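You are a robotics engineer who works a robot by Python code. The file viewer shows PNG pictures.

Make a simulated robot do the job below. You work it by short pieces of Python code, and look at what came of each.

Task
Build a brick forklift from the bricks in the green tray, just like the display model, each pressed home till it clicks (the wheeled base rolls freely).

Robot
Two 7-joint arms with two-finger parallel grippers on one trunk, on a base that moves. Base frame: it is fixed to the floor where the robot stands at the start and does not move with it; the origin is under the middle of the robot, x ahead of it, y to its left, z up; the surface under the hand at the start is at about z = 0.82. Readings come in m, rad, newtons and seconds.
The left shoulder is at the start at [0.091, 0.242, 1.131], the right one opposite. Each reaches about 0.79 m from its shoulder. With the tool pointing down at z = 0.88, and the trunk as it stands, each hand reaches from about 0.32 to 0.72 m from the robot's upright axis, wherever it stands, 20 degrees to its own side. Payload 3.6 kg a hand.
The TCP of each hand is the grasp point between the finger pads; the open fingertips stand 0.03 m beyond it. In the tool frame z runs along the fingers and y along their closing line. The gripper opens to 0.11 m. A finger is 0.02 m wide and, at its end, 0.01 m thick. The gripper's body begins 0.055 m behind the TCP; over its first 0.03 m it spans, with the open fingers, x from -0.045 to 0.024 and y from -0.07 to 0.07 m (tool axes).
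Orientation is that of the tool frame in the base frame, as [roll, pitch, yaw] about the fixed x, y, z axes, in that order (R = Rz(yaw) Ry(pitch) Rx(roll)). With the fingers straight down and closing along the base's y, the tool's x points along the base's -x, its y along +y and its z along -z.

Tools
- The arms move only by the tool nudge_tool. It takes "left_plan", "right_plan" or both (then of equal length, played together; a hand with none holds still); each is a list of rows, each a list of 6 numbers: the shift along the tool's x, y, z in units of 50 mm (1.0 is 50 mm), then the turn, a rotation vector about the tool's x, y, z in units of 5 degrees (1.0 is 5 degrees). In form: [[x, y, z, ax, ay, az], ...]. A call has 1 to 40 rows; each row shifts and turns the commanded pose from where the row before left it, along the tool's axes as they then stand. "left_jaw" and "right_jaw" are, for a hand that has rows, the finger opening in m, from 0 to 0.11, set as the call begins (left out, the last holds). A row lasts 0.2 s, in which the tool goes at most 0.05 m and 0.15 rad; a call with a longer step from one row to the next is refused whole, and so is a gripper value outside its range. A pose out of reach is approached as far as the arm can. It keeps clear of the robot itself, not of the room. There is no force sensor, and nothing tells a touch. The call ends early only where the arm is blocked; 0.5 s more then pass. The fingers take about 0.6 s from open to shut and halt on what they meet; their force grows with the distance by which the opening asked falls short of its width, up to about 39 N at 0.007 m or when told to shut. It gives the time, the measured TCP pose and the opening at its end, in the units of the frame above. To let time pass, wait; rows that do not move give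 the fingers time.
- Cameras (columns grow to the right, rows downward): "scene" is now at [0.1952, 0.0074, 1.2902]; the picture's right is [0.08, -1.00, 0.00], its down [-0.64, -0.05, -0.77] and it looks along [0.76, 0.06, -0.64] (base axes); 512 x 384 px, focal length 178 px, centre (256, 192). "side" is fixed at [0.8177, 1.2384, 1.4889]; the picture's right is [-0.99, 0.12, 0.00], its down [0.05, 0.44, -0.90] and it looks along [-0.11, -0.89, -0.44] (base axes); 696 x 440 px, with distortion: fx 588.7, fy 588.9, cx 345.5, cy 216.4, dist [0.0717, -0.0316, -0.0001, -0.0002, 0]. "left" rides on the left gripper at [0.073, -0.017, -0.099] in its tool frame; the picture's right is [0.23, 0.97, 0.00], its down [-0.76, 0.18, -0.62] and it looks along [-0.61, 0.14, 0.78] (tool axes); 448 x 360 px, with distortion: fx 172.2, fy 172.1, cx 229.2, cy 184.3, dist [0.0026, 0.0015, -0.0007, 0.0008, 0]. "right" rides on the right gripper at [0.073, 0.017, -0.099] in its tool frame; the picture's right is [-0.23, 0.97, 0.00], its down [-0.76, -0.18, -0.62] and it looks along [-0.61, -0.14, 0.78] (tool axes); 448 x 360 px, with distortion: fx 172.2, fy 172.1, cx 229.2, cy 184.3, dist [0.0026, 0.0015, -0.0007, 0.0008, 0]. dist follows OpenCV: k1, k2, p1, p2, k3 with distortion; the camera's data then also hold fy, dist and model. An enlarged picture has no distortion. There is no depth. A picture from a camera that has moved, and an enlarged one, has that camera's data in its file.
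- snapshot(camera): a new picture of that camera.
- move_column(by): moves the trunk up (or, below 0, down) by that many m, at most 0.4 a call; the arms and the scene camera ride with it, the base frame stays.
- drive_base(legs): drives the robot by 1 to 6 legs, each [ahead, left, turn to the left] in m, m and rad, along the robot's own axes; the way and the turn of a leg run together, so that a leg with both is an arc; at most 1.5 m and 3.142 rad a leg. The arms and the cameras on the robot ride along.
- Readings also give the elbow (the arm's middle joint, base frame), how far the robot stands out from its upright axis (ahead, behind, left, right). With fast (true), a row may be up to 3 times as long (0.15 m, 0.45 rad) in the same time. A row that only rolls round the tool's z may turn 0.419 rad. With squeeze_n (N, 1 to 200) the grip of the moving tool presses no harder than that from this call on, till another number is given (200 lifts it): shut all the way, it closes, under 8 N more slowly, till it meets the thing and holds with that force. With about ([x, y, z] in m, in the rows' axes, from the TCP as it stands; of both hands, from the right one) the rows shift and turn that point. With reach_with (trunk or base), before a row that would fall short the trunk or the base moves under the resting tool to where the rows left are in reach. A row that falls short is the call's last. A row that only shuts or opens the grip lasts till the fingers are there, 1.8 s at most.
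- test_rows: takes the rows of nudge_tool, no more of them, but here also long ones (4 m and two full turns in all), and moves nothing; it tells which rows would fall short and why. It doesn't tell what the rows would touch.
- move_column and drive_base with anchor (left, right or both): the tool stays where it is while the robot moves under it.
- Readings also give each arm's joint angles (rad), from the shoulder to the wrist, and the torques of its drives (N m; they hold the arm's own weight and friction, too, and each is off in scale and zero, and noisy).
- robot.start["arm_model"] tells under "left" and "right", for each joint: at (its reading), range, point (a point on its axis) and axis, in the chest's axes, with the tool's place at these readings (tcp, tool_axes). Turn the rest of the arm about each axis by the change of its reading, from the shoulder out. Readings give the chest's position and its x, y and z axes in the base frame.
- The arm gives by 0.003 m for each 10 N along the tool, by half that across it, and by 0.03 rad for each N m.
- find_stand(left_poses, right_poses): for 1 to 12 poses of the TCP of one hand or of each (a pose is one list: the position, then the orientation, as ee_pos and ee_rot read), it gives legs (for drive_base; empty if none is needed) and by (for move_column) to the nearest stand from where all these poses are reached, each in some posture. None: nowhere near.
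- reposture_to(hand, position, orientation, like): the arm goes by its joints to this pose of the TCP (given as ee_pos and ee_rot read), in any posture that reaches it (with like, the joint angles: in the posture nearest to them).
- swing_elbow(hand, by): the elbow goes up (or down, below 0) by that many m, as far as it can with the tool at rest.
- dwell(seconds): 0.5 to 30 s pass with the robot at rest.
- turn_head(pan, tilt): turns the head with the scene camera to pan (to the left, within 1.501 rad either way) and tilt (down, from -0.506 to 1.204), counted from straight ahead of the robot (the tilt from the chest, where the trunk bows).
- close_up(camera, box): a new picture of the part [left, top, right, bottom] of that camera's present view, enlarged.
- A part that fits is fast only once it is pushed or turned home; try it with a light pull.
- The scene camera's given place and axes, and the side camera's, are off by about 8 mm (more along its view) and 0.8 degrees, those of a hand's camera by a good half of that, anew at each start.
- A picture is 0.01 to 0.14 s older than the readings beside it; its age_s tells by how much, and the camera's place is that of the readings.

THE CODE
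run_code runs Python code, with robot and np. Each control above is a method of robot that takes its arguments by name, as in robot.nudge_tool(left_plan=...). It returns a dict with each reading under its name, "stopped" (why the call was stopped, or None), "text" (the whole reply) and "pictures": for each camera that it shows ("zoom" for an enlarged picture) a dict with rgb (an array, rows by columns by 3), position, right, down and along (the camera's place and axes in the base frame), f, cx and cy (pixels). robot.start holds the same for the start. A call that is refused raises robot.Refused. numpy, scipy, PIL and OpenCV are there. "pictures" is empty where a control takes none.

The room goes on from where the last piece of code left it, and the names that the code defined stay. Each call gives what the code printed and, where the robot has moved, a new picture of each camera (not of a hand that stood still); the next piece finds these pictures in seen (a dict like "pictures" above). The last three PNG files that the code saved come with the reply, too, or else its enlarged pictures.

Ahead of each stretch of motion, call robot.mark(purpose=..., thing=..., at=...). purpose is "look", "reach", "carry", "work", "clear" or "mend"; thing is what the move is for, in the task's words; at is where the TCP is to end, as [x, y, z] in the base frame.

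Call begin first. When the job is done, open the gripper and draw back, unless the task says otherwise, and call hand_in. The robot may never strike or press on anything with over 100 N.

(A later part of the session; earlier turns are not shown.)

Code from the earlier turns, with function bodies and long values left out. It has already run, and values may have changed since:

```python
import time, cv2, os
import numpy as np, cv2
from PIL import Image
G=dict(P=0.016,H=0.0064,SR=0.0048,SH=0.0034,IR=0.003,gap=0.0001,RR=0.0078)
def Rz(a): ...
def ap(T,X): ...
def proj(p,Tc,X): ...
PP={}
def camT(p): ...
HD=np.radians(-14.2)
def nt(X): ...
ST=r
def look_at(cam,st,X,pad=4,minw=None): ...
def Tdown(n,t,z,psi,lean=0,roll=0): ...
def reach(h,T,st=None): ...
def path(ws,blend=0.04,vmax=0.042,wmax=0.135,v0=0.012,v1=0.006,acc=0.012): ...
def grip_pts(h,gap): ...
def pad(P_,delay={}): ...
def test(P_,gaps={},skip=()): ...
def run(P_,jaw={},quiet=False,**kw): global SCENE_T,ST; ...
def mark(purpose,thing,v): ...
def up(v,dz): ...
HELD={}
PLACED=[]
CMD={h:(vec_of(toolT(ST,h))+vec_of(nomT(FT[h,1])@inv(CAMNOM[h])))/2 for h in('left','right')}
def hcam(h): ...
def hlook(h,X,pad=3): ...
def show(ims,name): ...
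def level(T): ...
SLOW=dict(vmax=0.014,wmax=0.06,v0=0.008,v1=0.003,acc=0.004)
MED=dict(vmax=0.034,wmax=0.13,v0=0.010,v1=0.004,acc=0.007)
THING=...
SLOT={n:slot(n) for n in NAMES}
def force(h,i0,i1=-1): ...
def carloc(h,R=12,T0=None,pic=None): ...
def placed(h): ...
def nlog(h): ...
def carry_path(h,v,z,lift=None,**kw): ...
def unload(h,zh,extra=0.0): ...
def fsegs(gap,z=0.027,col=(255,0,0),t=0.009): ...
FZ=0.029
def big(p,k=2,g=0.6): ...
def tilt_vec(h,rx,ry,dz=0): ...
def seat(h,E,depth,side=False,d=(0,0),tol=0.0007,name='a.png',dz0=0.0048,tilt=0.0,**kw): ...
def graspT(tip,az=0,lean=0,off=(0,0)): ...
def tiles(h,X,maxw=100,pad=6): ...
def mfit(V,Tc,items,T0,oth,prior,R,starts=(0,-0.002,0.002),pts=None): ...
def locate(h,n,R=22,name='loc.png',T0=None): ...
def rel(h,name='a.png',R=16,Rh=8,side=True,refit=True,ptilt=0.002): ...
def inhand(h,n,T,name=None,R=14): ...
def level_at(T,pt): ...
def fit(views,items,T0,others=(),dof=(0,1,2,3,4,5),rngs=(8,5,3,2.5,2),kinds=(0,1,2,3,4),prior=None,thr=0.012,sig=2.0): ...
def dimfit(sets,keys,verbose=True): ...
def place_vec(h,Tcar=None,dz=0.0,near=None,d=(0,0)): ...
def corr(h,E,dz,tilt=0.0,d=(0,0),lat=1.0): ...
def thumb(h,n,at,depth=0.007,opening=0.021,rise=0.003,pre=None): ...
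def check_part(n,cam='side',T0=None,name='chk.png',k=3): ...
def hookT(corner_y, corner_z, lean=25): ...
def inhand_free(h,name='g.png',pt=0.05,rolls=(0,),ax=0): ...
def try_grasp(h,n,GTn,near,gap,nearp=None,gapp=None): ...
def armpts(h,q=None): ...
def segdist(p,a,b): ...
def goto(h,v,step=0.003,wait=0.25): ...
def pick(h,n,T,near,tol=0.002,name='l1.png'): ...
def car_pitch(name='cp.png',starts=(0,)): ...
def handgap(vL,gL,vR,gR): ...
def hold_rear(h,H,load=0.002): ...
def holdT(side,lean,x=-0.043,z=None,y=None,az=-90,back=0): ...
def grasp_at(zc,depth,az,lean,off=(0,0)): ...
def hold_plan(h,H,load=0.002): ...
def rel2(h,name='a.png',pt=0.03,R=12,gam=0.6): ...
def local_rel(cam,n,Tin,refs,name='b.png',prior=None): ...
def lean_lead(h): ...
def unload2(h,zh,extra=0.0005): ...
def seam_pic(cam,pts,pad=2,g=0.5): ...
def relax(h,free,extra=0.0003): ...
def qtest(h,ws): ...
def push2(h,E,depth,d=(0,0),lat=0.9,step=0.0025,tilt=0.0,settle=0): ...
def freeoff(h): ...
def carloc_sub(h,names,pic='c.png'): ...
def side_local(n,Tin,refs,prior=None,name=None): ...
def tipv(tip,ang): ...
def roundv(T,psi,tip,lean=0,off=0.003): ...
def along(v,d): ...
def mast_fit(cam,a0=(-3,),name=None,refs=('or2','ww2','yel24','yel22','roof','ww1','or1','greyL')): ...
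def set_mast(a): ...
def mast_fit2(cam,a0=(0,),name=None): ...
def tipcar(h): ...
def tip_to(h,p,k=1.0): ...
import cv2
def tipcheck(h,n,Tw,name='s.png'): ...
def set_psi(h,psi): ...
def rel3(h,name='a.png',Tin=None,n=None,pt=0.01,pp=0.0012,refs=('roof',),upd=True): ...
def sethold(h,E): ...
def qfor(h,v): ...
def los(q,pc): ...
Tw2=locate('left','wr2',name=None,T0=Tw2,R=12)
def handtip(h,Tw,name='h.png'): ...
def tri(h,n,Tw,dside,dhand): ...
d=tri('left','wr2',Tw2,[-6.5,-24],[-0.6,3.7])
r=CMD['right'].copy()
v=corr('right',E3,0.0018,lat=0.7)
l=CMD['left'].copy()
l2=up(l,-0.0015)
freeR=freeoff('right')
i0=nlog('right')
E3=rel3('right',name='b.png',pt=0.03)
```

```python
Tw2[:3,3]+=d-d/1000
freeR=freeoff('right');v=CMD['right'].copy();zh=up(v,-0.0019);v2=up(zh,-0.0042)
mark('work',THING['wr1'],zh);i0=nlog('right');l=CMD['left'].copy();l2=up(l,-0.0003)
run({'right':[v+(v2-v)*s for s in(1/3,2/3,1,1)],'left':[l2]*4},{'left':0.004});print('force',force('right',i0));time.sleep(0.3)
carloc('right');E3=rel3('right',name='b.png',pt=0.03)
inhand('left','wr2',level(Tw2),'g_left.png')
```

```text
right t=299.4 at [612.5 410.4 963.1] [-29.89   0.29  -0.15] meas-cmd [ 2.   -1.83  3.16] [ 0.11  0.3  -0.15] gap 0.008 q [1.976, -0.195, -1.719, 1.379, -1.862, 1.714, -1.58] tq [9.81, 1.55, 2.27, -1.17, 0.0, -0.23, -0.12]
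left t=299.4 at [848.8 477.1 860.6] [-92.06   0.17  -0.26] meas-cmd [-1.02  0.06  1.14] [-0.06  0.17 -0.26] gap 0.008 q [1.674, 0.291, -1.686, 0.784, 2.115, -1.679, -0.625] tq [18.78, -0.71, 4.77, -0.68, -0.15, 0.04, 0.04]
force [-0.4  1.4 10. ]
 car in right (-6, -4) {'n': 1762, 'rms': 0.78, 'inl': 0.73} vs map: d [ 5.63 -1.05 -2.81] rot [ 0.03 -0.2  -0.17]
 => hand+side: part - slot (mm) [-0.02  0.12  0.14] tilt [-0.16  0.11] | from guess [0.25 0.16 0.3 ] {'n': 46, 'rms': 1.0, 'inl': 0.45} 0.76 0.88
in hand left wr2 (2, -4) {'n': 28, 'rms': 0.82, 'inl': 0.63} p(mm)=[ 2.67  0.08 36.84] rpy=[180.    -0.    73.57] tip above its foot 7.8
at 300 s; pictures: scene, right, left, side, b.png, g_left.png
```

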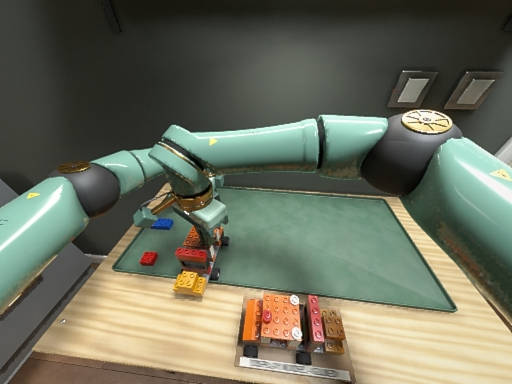

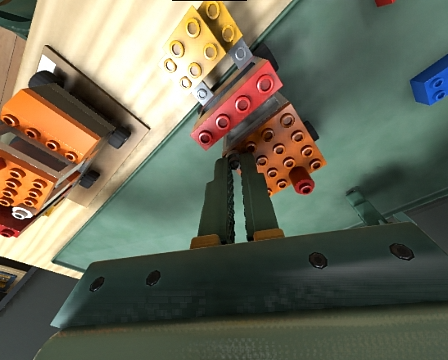

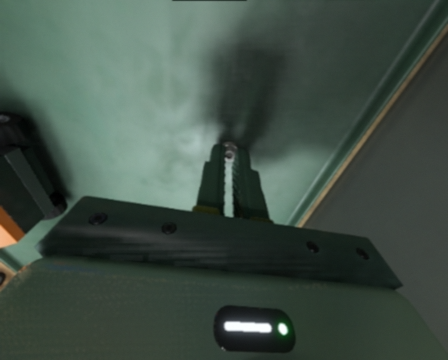

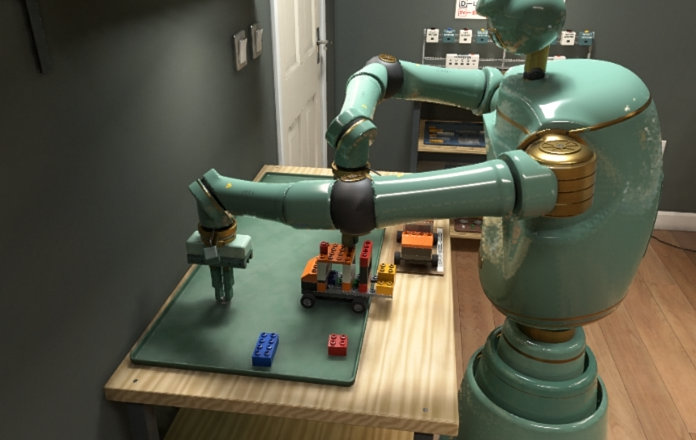

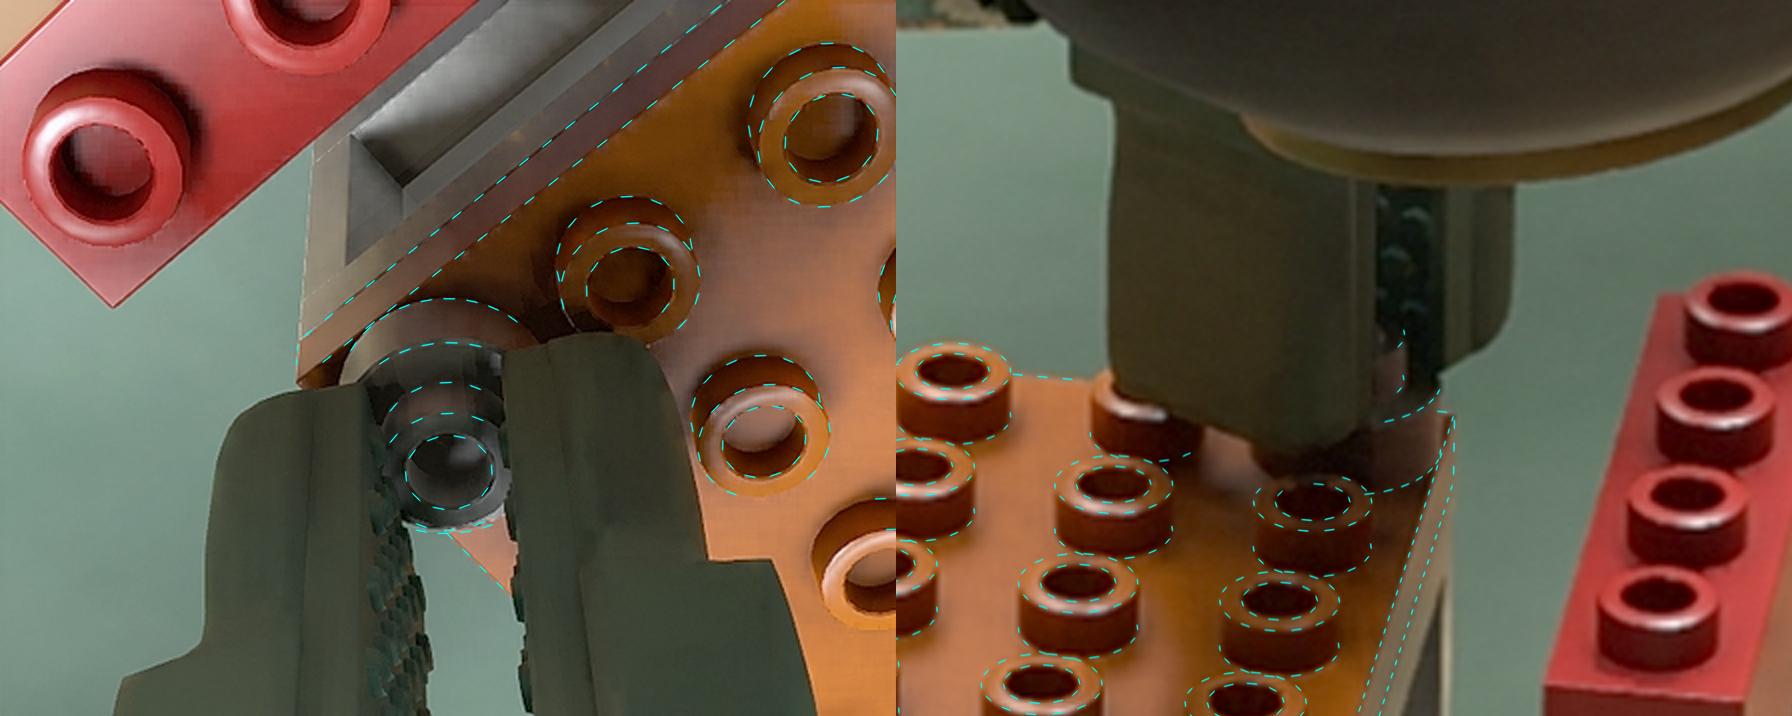

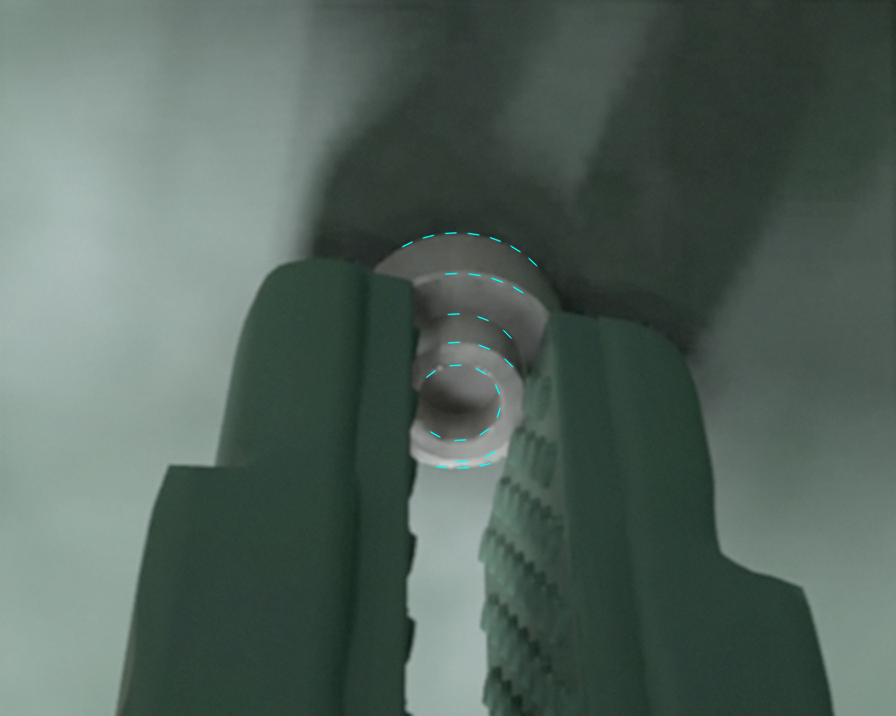

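```python
PP.pop('wr2',None)
mark('clear',THING['wr1'],up(zh,0.024))
v=CMD['right'].copy();vz=up(zh,-0.0006)
run({'right':[(v+vz)/2,vz]},quiet=True);placed('right')
u=up(zh,0.026)+np.array([0.003,-0.002,0,0,0,0])
run({'right':[vz,vz,up(zh,0.001)]+path([up(zh,0.001),u],**SLOW)},{'right':0.017});time.sleep(0.2)
carloc('right');E3=rel3('right',name='b.png',n='wr1',Tin=SLOT['wr1'],pt=0.03)
Em=mast_fit2('side',(0,))
set_psi('left',-30);pv=place_vec('left',dz=0.010,near=-30)+np.array([-0.0018,-0.0004,0,0,0,0]);print(np.round(pv,4),reach('left',Tdown(*pv)),los(qfor('left',pv),[0.024,-0.024,0.080]))
```

```text
right t=302.2 at [615.2 407.3 988.5] [-29.89   0.17  -0.15] meas-cmd [ 1.65 -2.98 -1.64] [ 0.11  0.18 -0.15] gap 0.0168 q [2.028, -0.187, -1.696, 1.367, -1.829, 1.754, -1.62] tq [14.12, 2.84, 5.59, -2.33, 0.12, 0.07, -0.13]
 car in right (-5, -10) {'n': 2170, 'rms': 0.81, 'inl': 0.73} vs map: d [ 5.92 -1.29  1.42] rot [-0.   -0.1  -0.15]
 => hand+side: part - slot (mm) [0.13 0.11 0.  ] tilt [ 0.61 -0.09] | from guess [ 0.05  0.13 -0.26] {'n': 142, 'rms': 0.74, 'inl': 0.7} 0.84 0.88
side mast: foot [0.03 0.01 0.08] rot [ 0.06 -0.12 -0.02] top dx -0.13 {'n': 475, 'rms': 0.62, 'inl': 0.79} {'n': 1318, 'rms': 0.6, 'inl': 0.82}
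[ 6.146e-01  4.587e-01  9.735e-01 -3.000e+01 -1.200e-03 -2.700e-03] err 0.000 q=[ 2.21  0.77 -1.97  2.13  2.27 -1.6   1.2 ] elbow z 1.22 0.1392
at 302 s; pictures: scene, right, side, b.png
```

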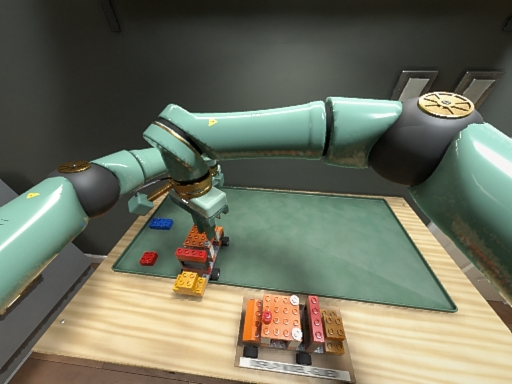

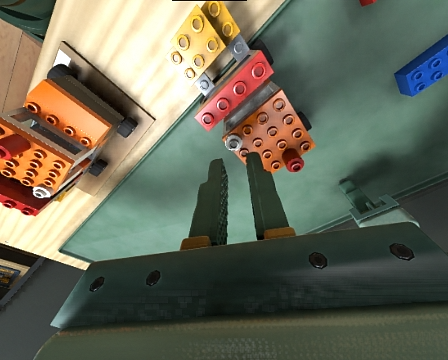

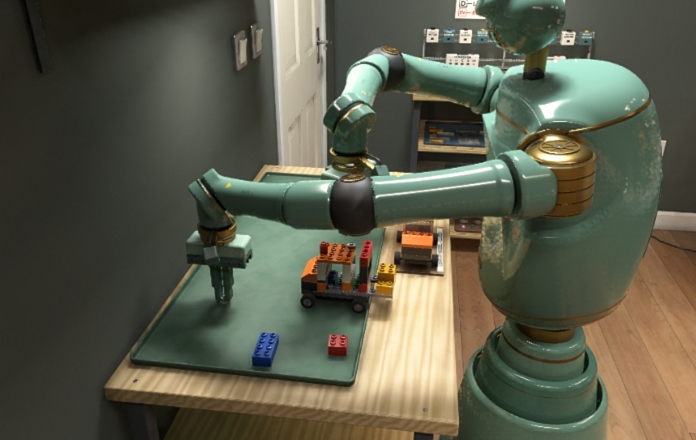

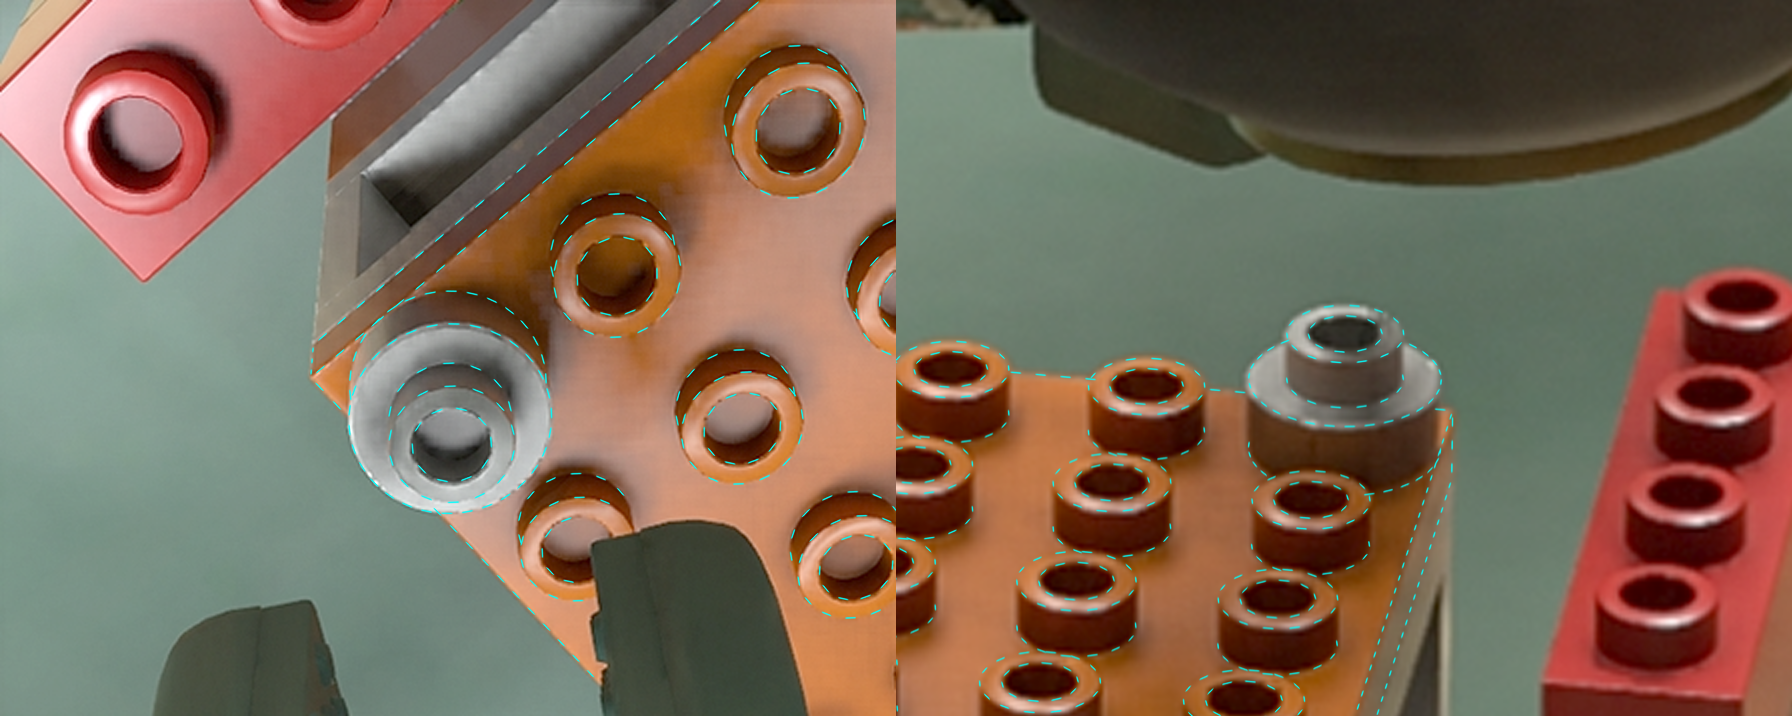

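```python
r=CMD['right'].copy();parkR=np.array([0.665,0.20,1.01,-12,0,0])
PR=path([r,r+np.array([0.006,-0.03,0.015,0,0,0]),parkR],**MED,blend=0.015)
v=CMD['left'].copy()
PL=path([v,up(v,0.035),np.array([0.77,0.51,0.975,-65,0,0]),up(pv,0.018)+np.array([0.022,0.022,0,-5,0,0]),pv],**MED,blend=0.02)
print(len(PL),len(PR))
P=pad({'left':[v]+PL,'right':PR})
print([handgap(a,0.008,b,0.017)[0] for a,b in zip(P['left'],P['right'])])
for k in(1,3,5,7):
    pl,_=armpts('left',qfor('left',P['left'][k]));X=np.array([nt(x) for x in ap(Tdown(*P['right'][k]),grip_pts('right',0.017)[0][::3])])
    print(k,round(min(min(segdist(x,pl[3],pl[5]),segdist(x,pl[1],pl[3])) for x in X),3),end=' | ')
ok=test(P,{'left':0.008,'right':0.017})
if ok:
    mark('carry',THING['wr2'],pv)
    run(P);time.sleep(0.3)
    carloc('left');E3=rel3('left',name='b.png',pt=0.02)
```

```text
13 10
[132, 133, 134, 132, 137, 154, 170, 171, 167, 163, 157, 149, 142, 139]
1 0.106 | 3 0.169 | 5 0.218 | 7 0.241 | rows 14 every row is in reach
 clear left {'tray': (6.3, 'finger', 0.0), 'base': (6.0, 'held', 13.0)}
 clear right {}
left t=305.6 at [614.2 458.6 973.2] [-30.07   0.11  -0.09] meas-cmd [-0.39 -0.14 -0.27] [-0.07  0.12 -0.09] gap 0.008 q [2.18, 0.768, -1.991, 2.124, 2.229, -1.571, 1.185] tq [12.72, -1.17, 6.05, -1.38, -0.05, -0.02, 0.06]
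right t=305.6 at [ 666.7  199.1 1009.1] [-12.3    0.17   0.02] meas-cmd [ 1.72 -0.86 -0.9 ] [-0.3   0.17  0.02] gap 0.0168 q [2.065, 0.445, -1.766, 1.791, -1.857, 1.749, -2.14] tq [15.06, 1.45, 5.61, -1.3, 0.07, 0.0, -0.11]
 car in left (-7, -11) {'n': 1753, 'rms': 0.84, 'inl': 0.67} vs map: d [2.42 0.61 0.19] rot [ 0.07 -0.21  0.05]
 => hand+side: part - slot (mm) [-0.35 -0.41 10.3 ] tilt [0.05 0.33] | from guess [ 0.04 -0.23  0.52] {'n': 49, 'rms': 0.61, 'inl': 0.76} 0.63 0.86
at 306 s; pictures: scene, right, left, side, b.png
```

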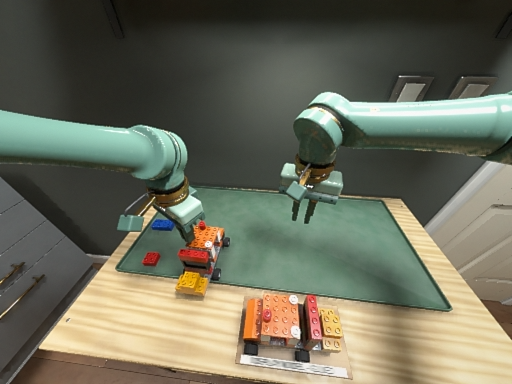

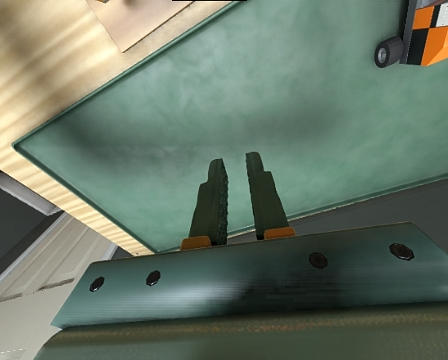

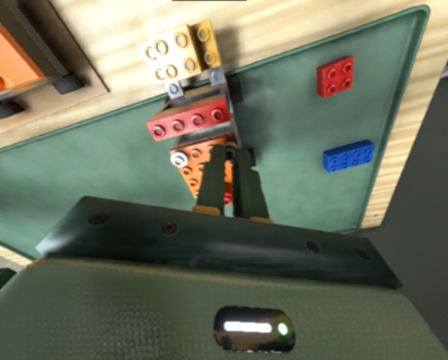

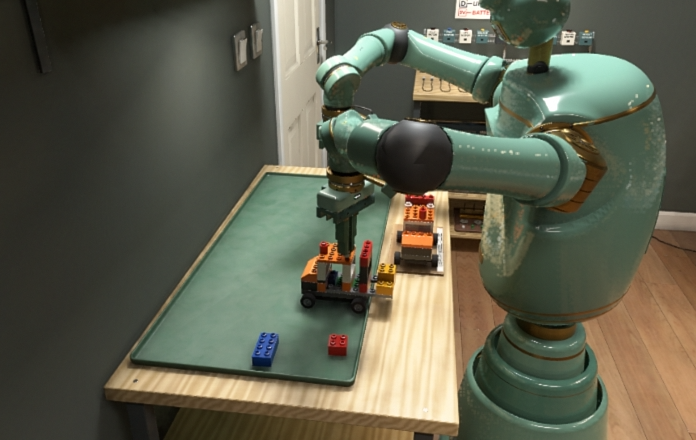

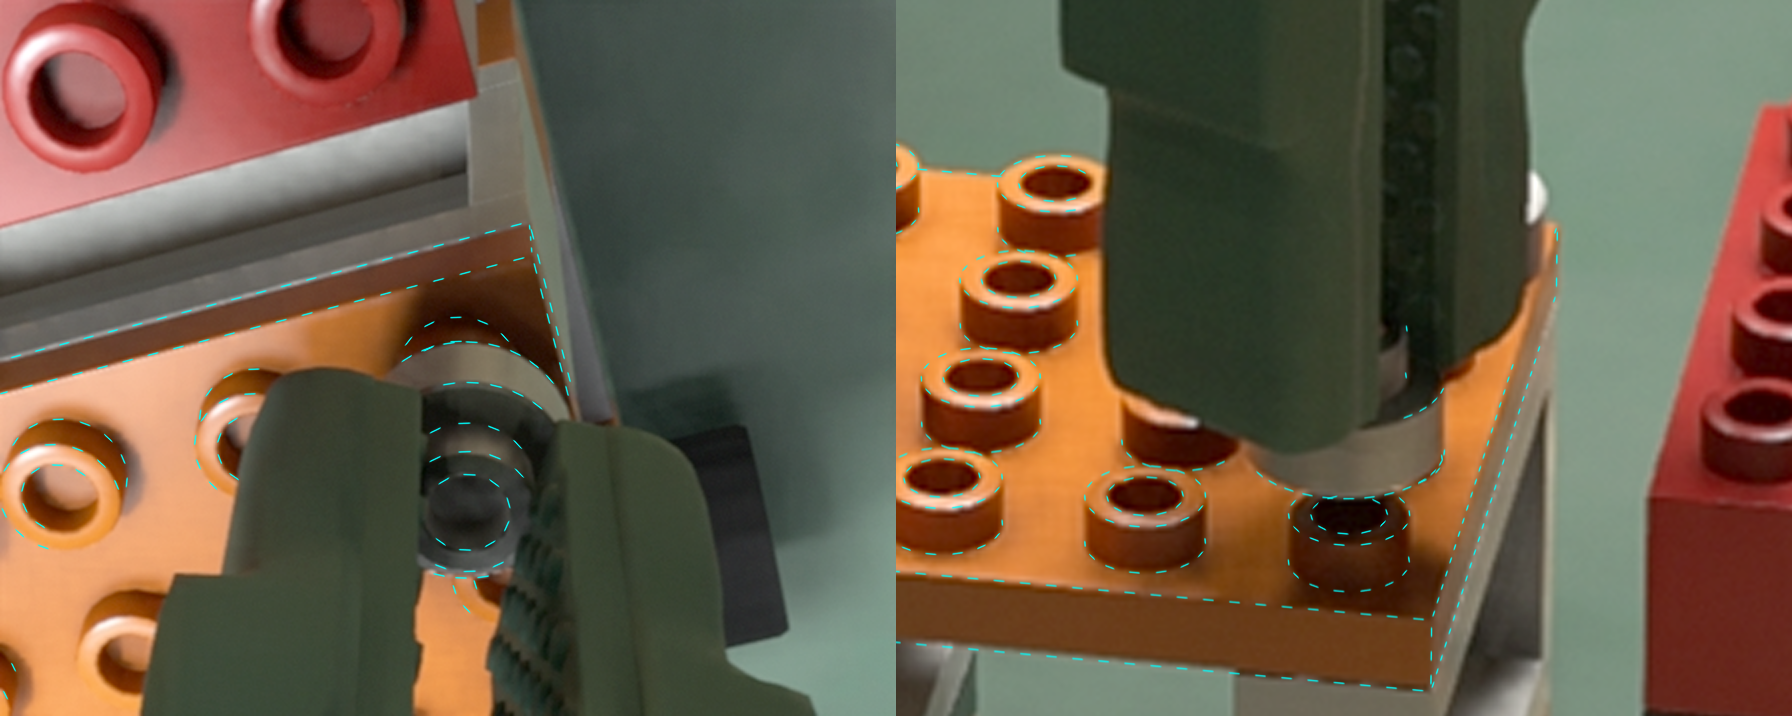

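```python
sethold('left',E3);E3[:3,:3]=np.eye(3)
v=corr('left',E3,0.0050,lat=0.8);goto('left',v,step=0.003)
carloc('left');E3=rel3('left',name='b.png',pt=0.02)
```

```text
car in left (-7, -8) {'n': 1722, 'rms': 0.82, 'inl': 0.67} vs map: d [ 3.04  0.2  -0.54] rot [ 0.05 -0.19  0.05]
 => hand+side: part - slot (mm) [-0.6   0.26  6.01] tilt [-0.    0.05] | from guess [0.14 0.09 0.2 ] {'n': 50, 'rms': 0.72, 'inl': 0.7} 0.6 0.85
at 307 s; pictures: scene, left, side, b.png
```

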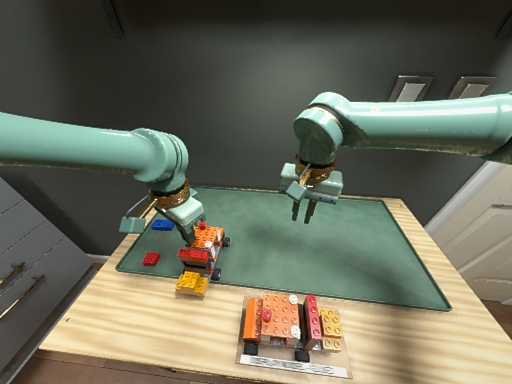

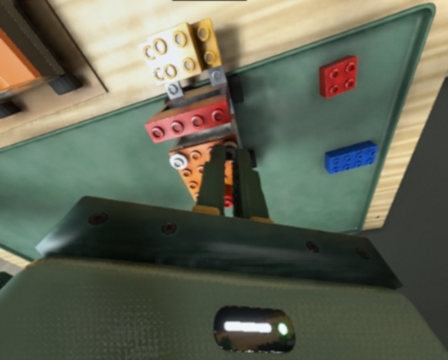

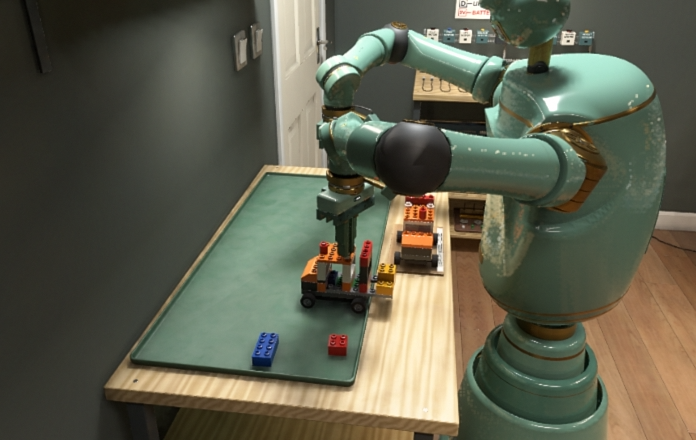

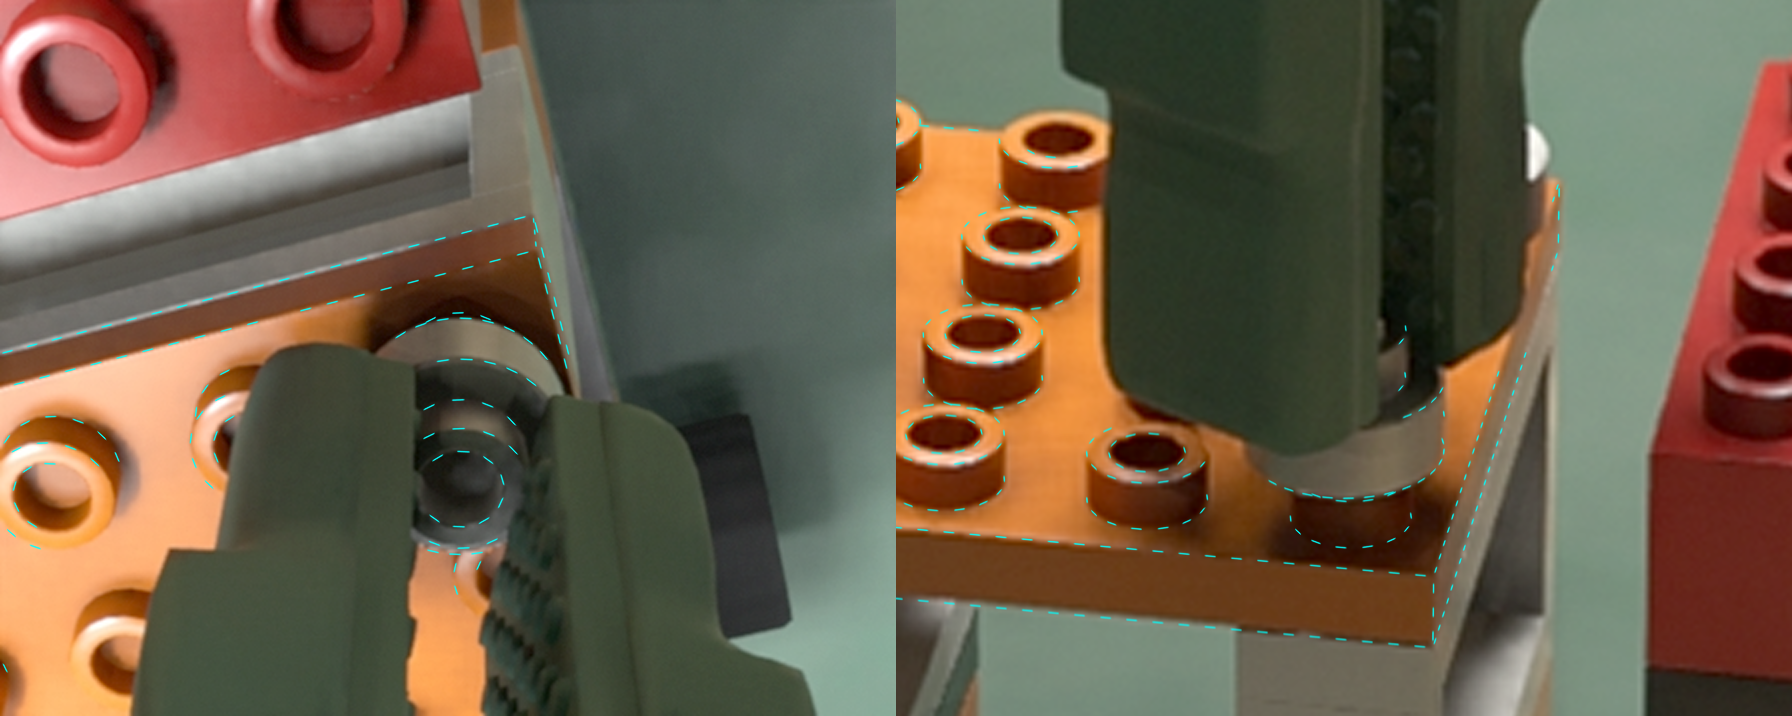

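```python
E3[:3,:3]=np.eye(3);v1=corr('left',E3,0.0048,lat=0.8);v=corr('left',E3,0.0018,lat=0.8)
mark('work',THING['wr2'],up(v,-0.0018));i0=nlog('left')
run({'left':[v1,(v1+v)/2,v,v]},quiet=True);time.sleep(0.3)
print(force('left',i0));carloc('left');E3=rel3('left',name='b.png',pt=0.03)
```

```text
[-0.3  1.6  2.8]
 car in left (-6, -12) {'n': 1692, 'rms': 0.84, 'inl': 0.67} vs map: d [ 2.82  0.39 -2.18] rot [ 0.03 -0.25  0.07]
 => hand+side: part - slot (mm) [ 0.07 -0.11  3.21] tilt [0.12 0.29] | from guess [0.11 0.1  0.14] {'n': 48, 'rms': 0.63, 'inl': 0.72} 0.68 0.86
at 307 s; pictures: scene, side, b.png
```

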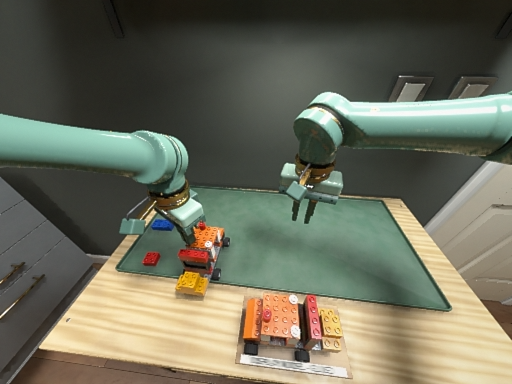

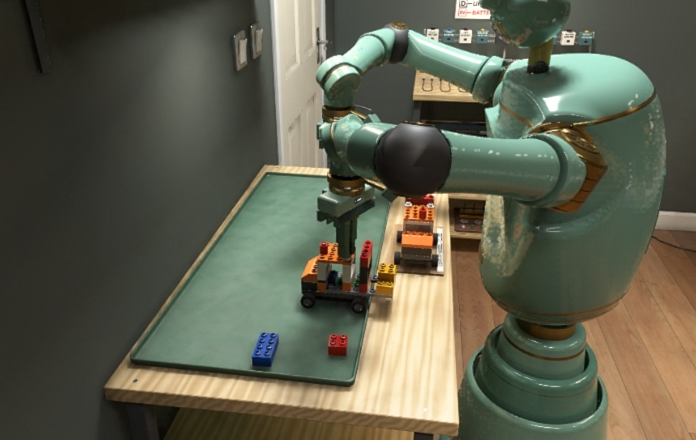

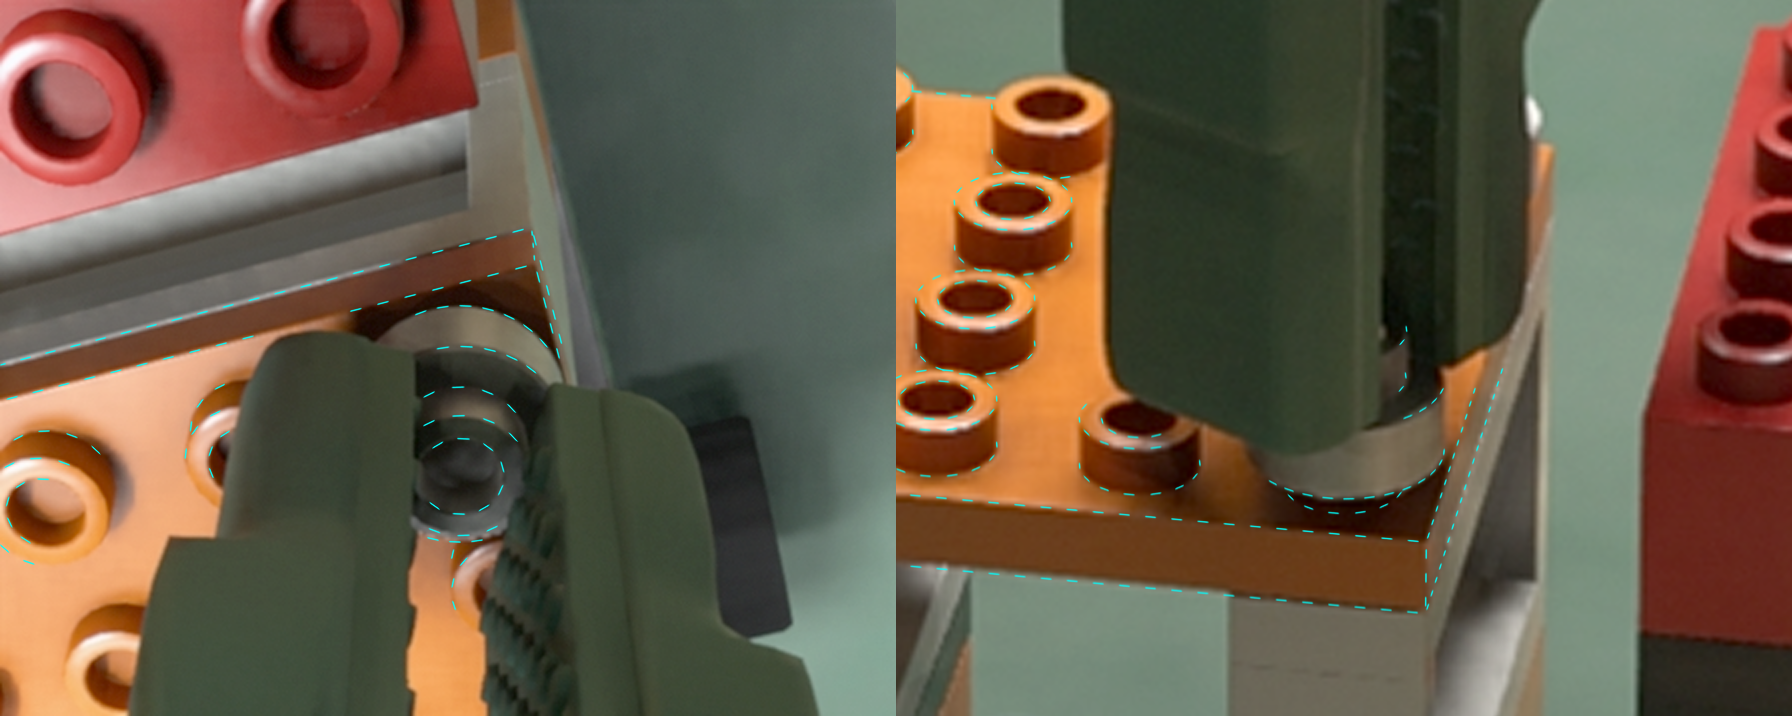

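```python
v=CMD['left'].copy();zh=up(v,-0.0019);v2=up(zh,-0.0042)
mark('work',THING['wr2'],zh);i0=nlog('left')
run({'left':[v+(v2-v)*s for s in(1/3,2/3,1,1)]});print('force',force('left',i0));time.sleep(0.3)
carloc('left');E3=rel3('left',name='b.png',pt=0.03)
```

```text
left t=308.3 at [612.7 459.3 963.6] [-30.07   0.23  -0.21] meas-cmd [-1.06  0.73  5.73] [-0.07  0.23 -0.2 ] gap 0.008 q [2.152, 0.768, -1.997, 2.128, 2.19, -1.552, 1.189] tq [8.63, -2.28, 3.83, -0.63, 0.05, 0.22, 0.09]
force [-0.4  2.2  8. ]
 car in left (-9, -11) {'n': 1675, 'rms': 0.85, 'inl': 0.65} vs map: d [ 2.94  0.53 -5.27] rot [ 0.04 -0.32  0.06]
 => hand+side: part - slot (mm) [ 0.05 -0.14  0.36] tilt [0.04 0.4 ] | from guess [0.2  0.14 0.39] {'n': 45, 'rms': 0.76, 'inl': 0.69} 0.68 0.85
at 309 s; pictures: scene, left, side, b.png
```

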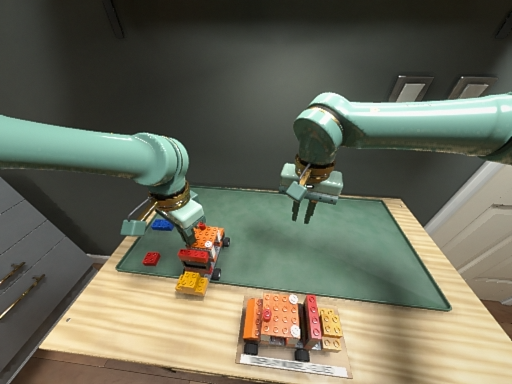

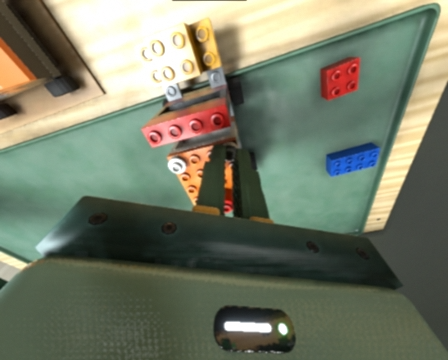

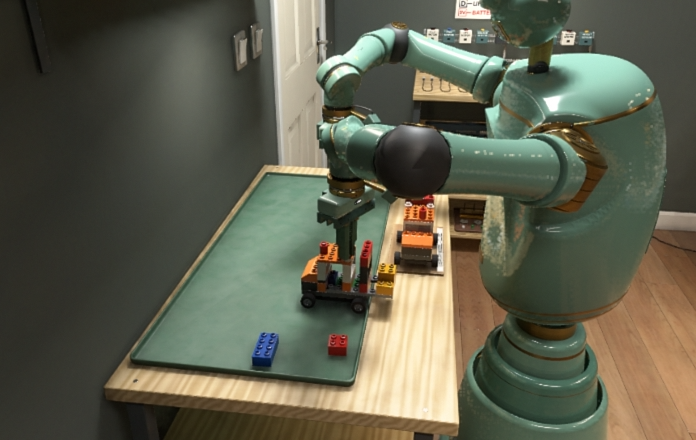

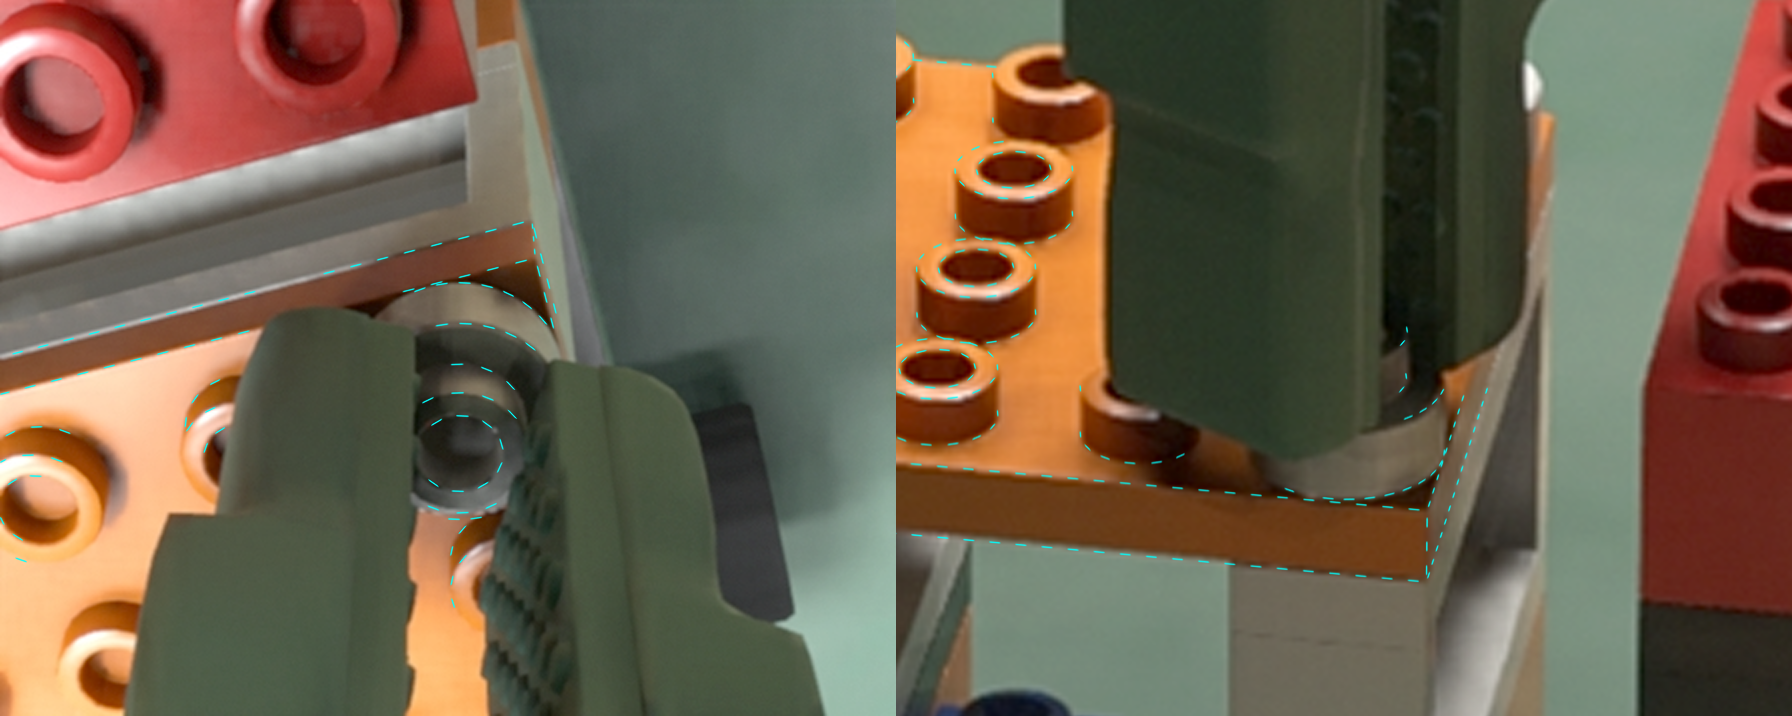

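```python
mark('clear',THING['wr2'],up(zh,0.026))
v=CMD['left'].copy();vz=up(zh,-0.0006)
run({'left':[(v+vz)/2,vz]},quiet=True);placed('left')
u=up(zh,0.028)+np.array([0.002,0.003,0,0,0,0])
run({'left':[vz,vz,up(zh,0.001)]+path([up(zh,0.001),u],**SLOW)},{'left':0.017});time.sleep(0.2)
carloc('left');E3=rel3('left',name='b.png',n='wr2',Tin=SLOT['wr2'],pt=0.03)
Em=mast_fit2('side',(0,),name='ms.png')
print(PLACED,len(PLACED),HELD)
```

```text
left t=311.1 at [616.6 461.5 990. ] [-30.07   0.11  -0.21] meas-cmd [ 0.84 -0.15 -0.07] [-0.07  0.12 -0.2 ] gap 0.0167 q [2.22, 0.773, -1.979, 2.112, 2.288, -1.606, 1.176] tq [12.62, -2.0, 5.8, -1.73, -0.06, -0.02, 0.12]
 car in left (-6, -12) {'n': 2084, 'rms': 0.83, 'inl': 0.68} vs map: d [ 2.9   0.24 -0.8 ] rot [ 0.12 -0.27  0.01]
 => hand+side: part - slot (mm) [0.1  0.01 0.08] tilt [0.03 0.34] | from guess [0.1  0.02 0.12] {'n': 135, 'rms': 0.65, 'inl': 0.73} 0.71 0.88
side mast: foot [0.1  0.   0.06] rot [ 0.   -0.16 -0.1 ] top dx -0.12 {'n': 475, 'rms': 0.68, 'inl': 0.77} {'n': 1140, 'rms': 1.13, 'inl': 0.69}
['blk24', 'or1', 'blkpl', 'slope', 'ww1', 'greyR', 'greyL', 'green', 'blue12', 'or2', 'red1', 'bw', 'red2', 'yel24', 'ww2', 'roof', 'yel22', 'redr', 'wr1', 'wr2'] 20 {}
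at 311 s; pictures: scene, left, side, b.png, ms.png
```

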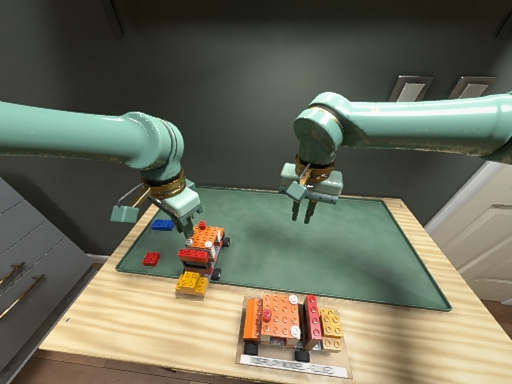

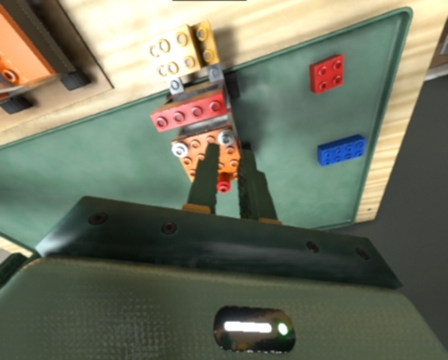

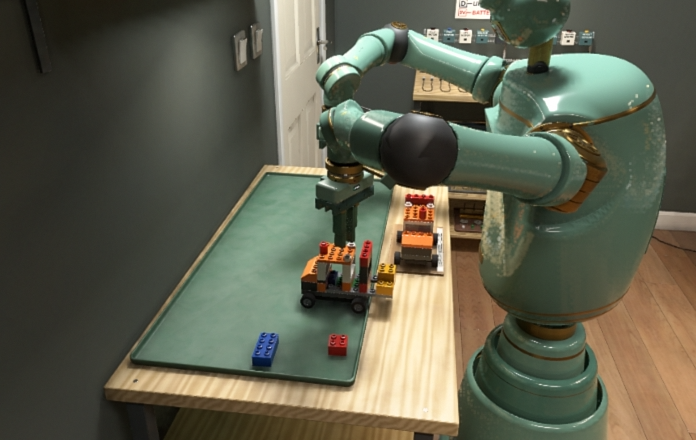

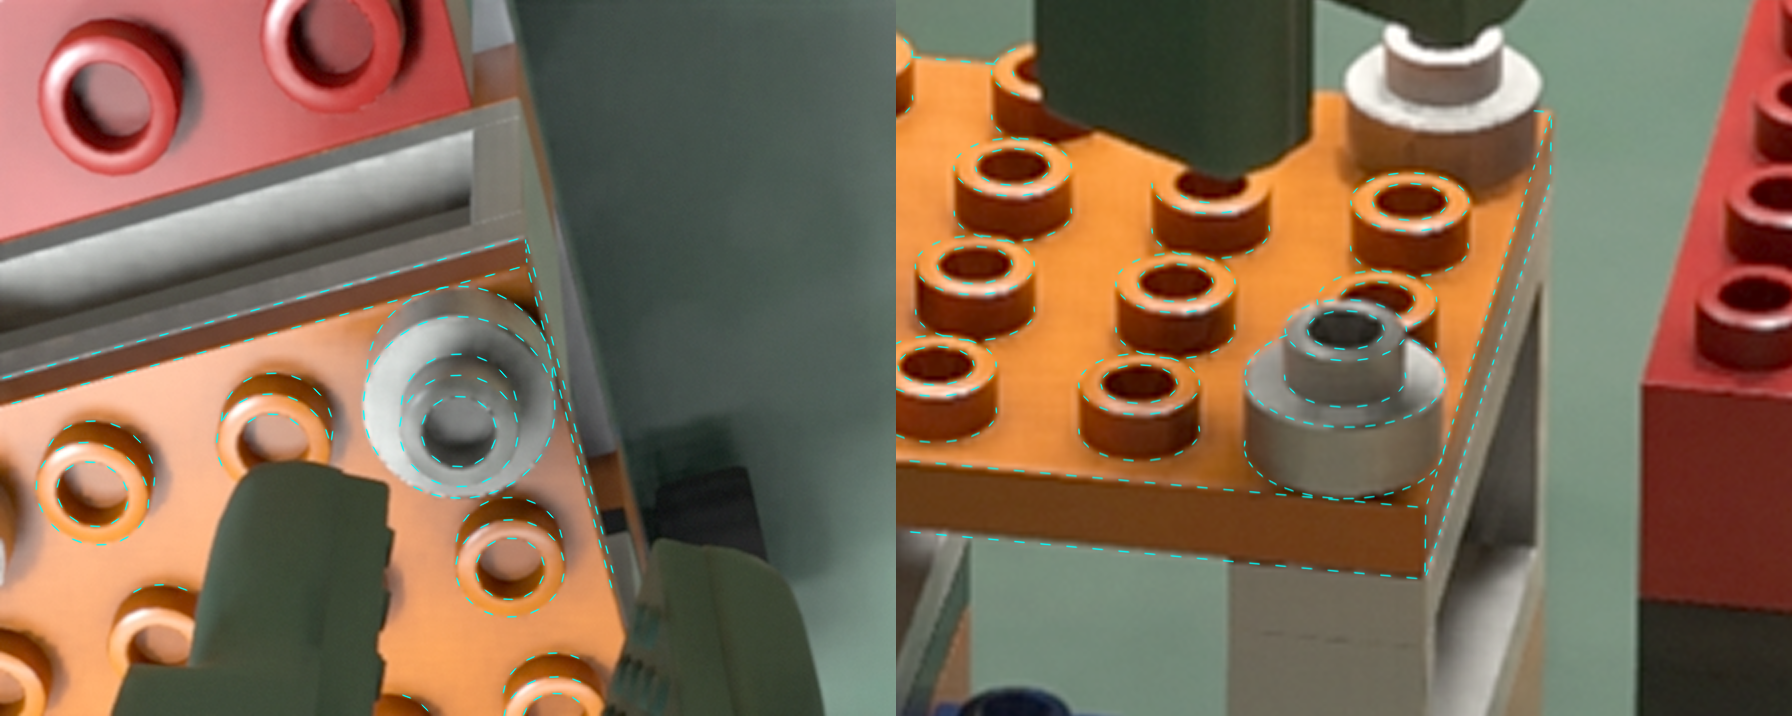

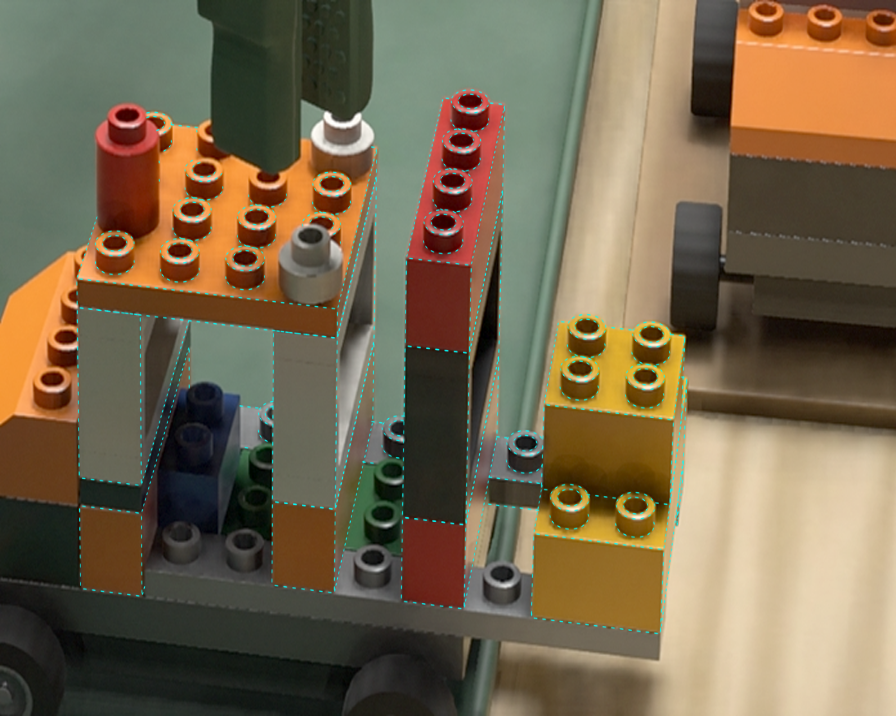

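```python
X=ap(PP['base'],np.array([[x,y,z] for x in(-0.068,0.115) for y in(-0.04,0.04) for z in(-0.03,0.095)]))
p=look_at('side',ST,X);Image.fromarray(big(p,2)).save('f1.png')
def zoom(cam,box,k=2): return big(robot.close_up(camera=cam,box=box)['pictures']['zoom'],k)
a=zoom('scene',[155,210,255,300]);b=zoom('scene',[230,280,355,380])
show([a,b],'f2.png')
Image.fromarray(zoom('right',[358,0,448,72])).save('f3.png')
```

```text
at 311 s; pictures: f1.png, f2.png, f3.png
```

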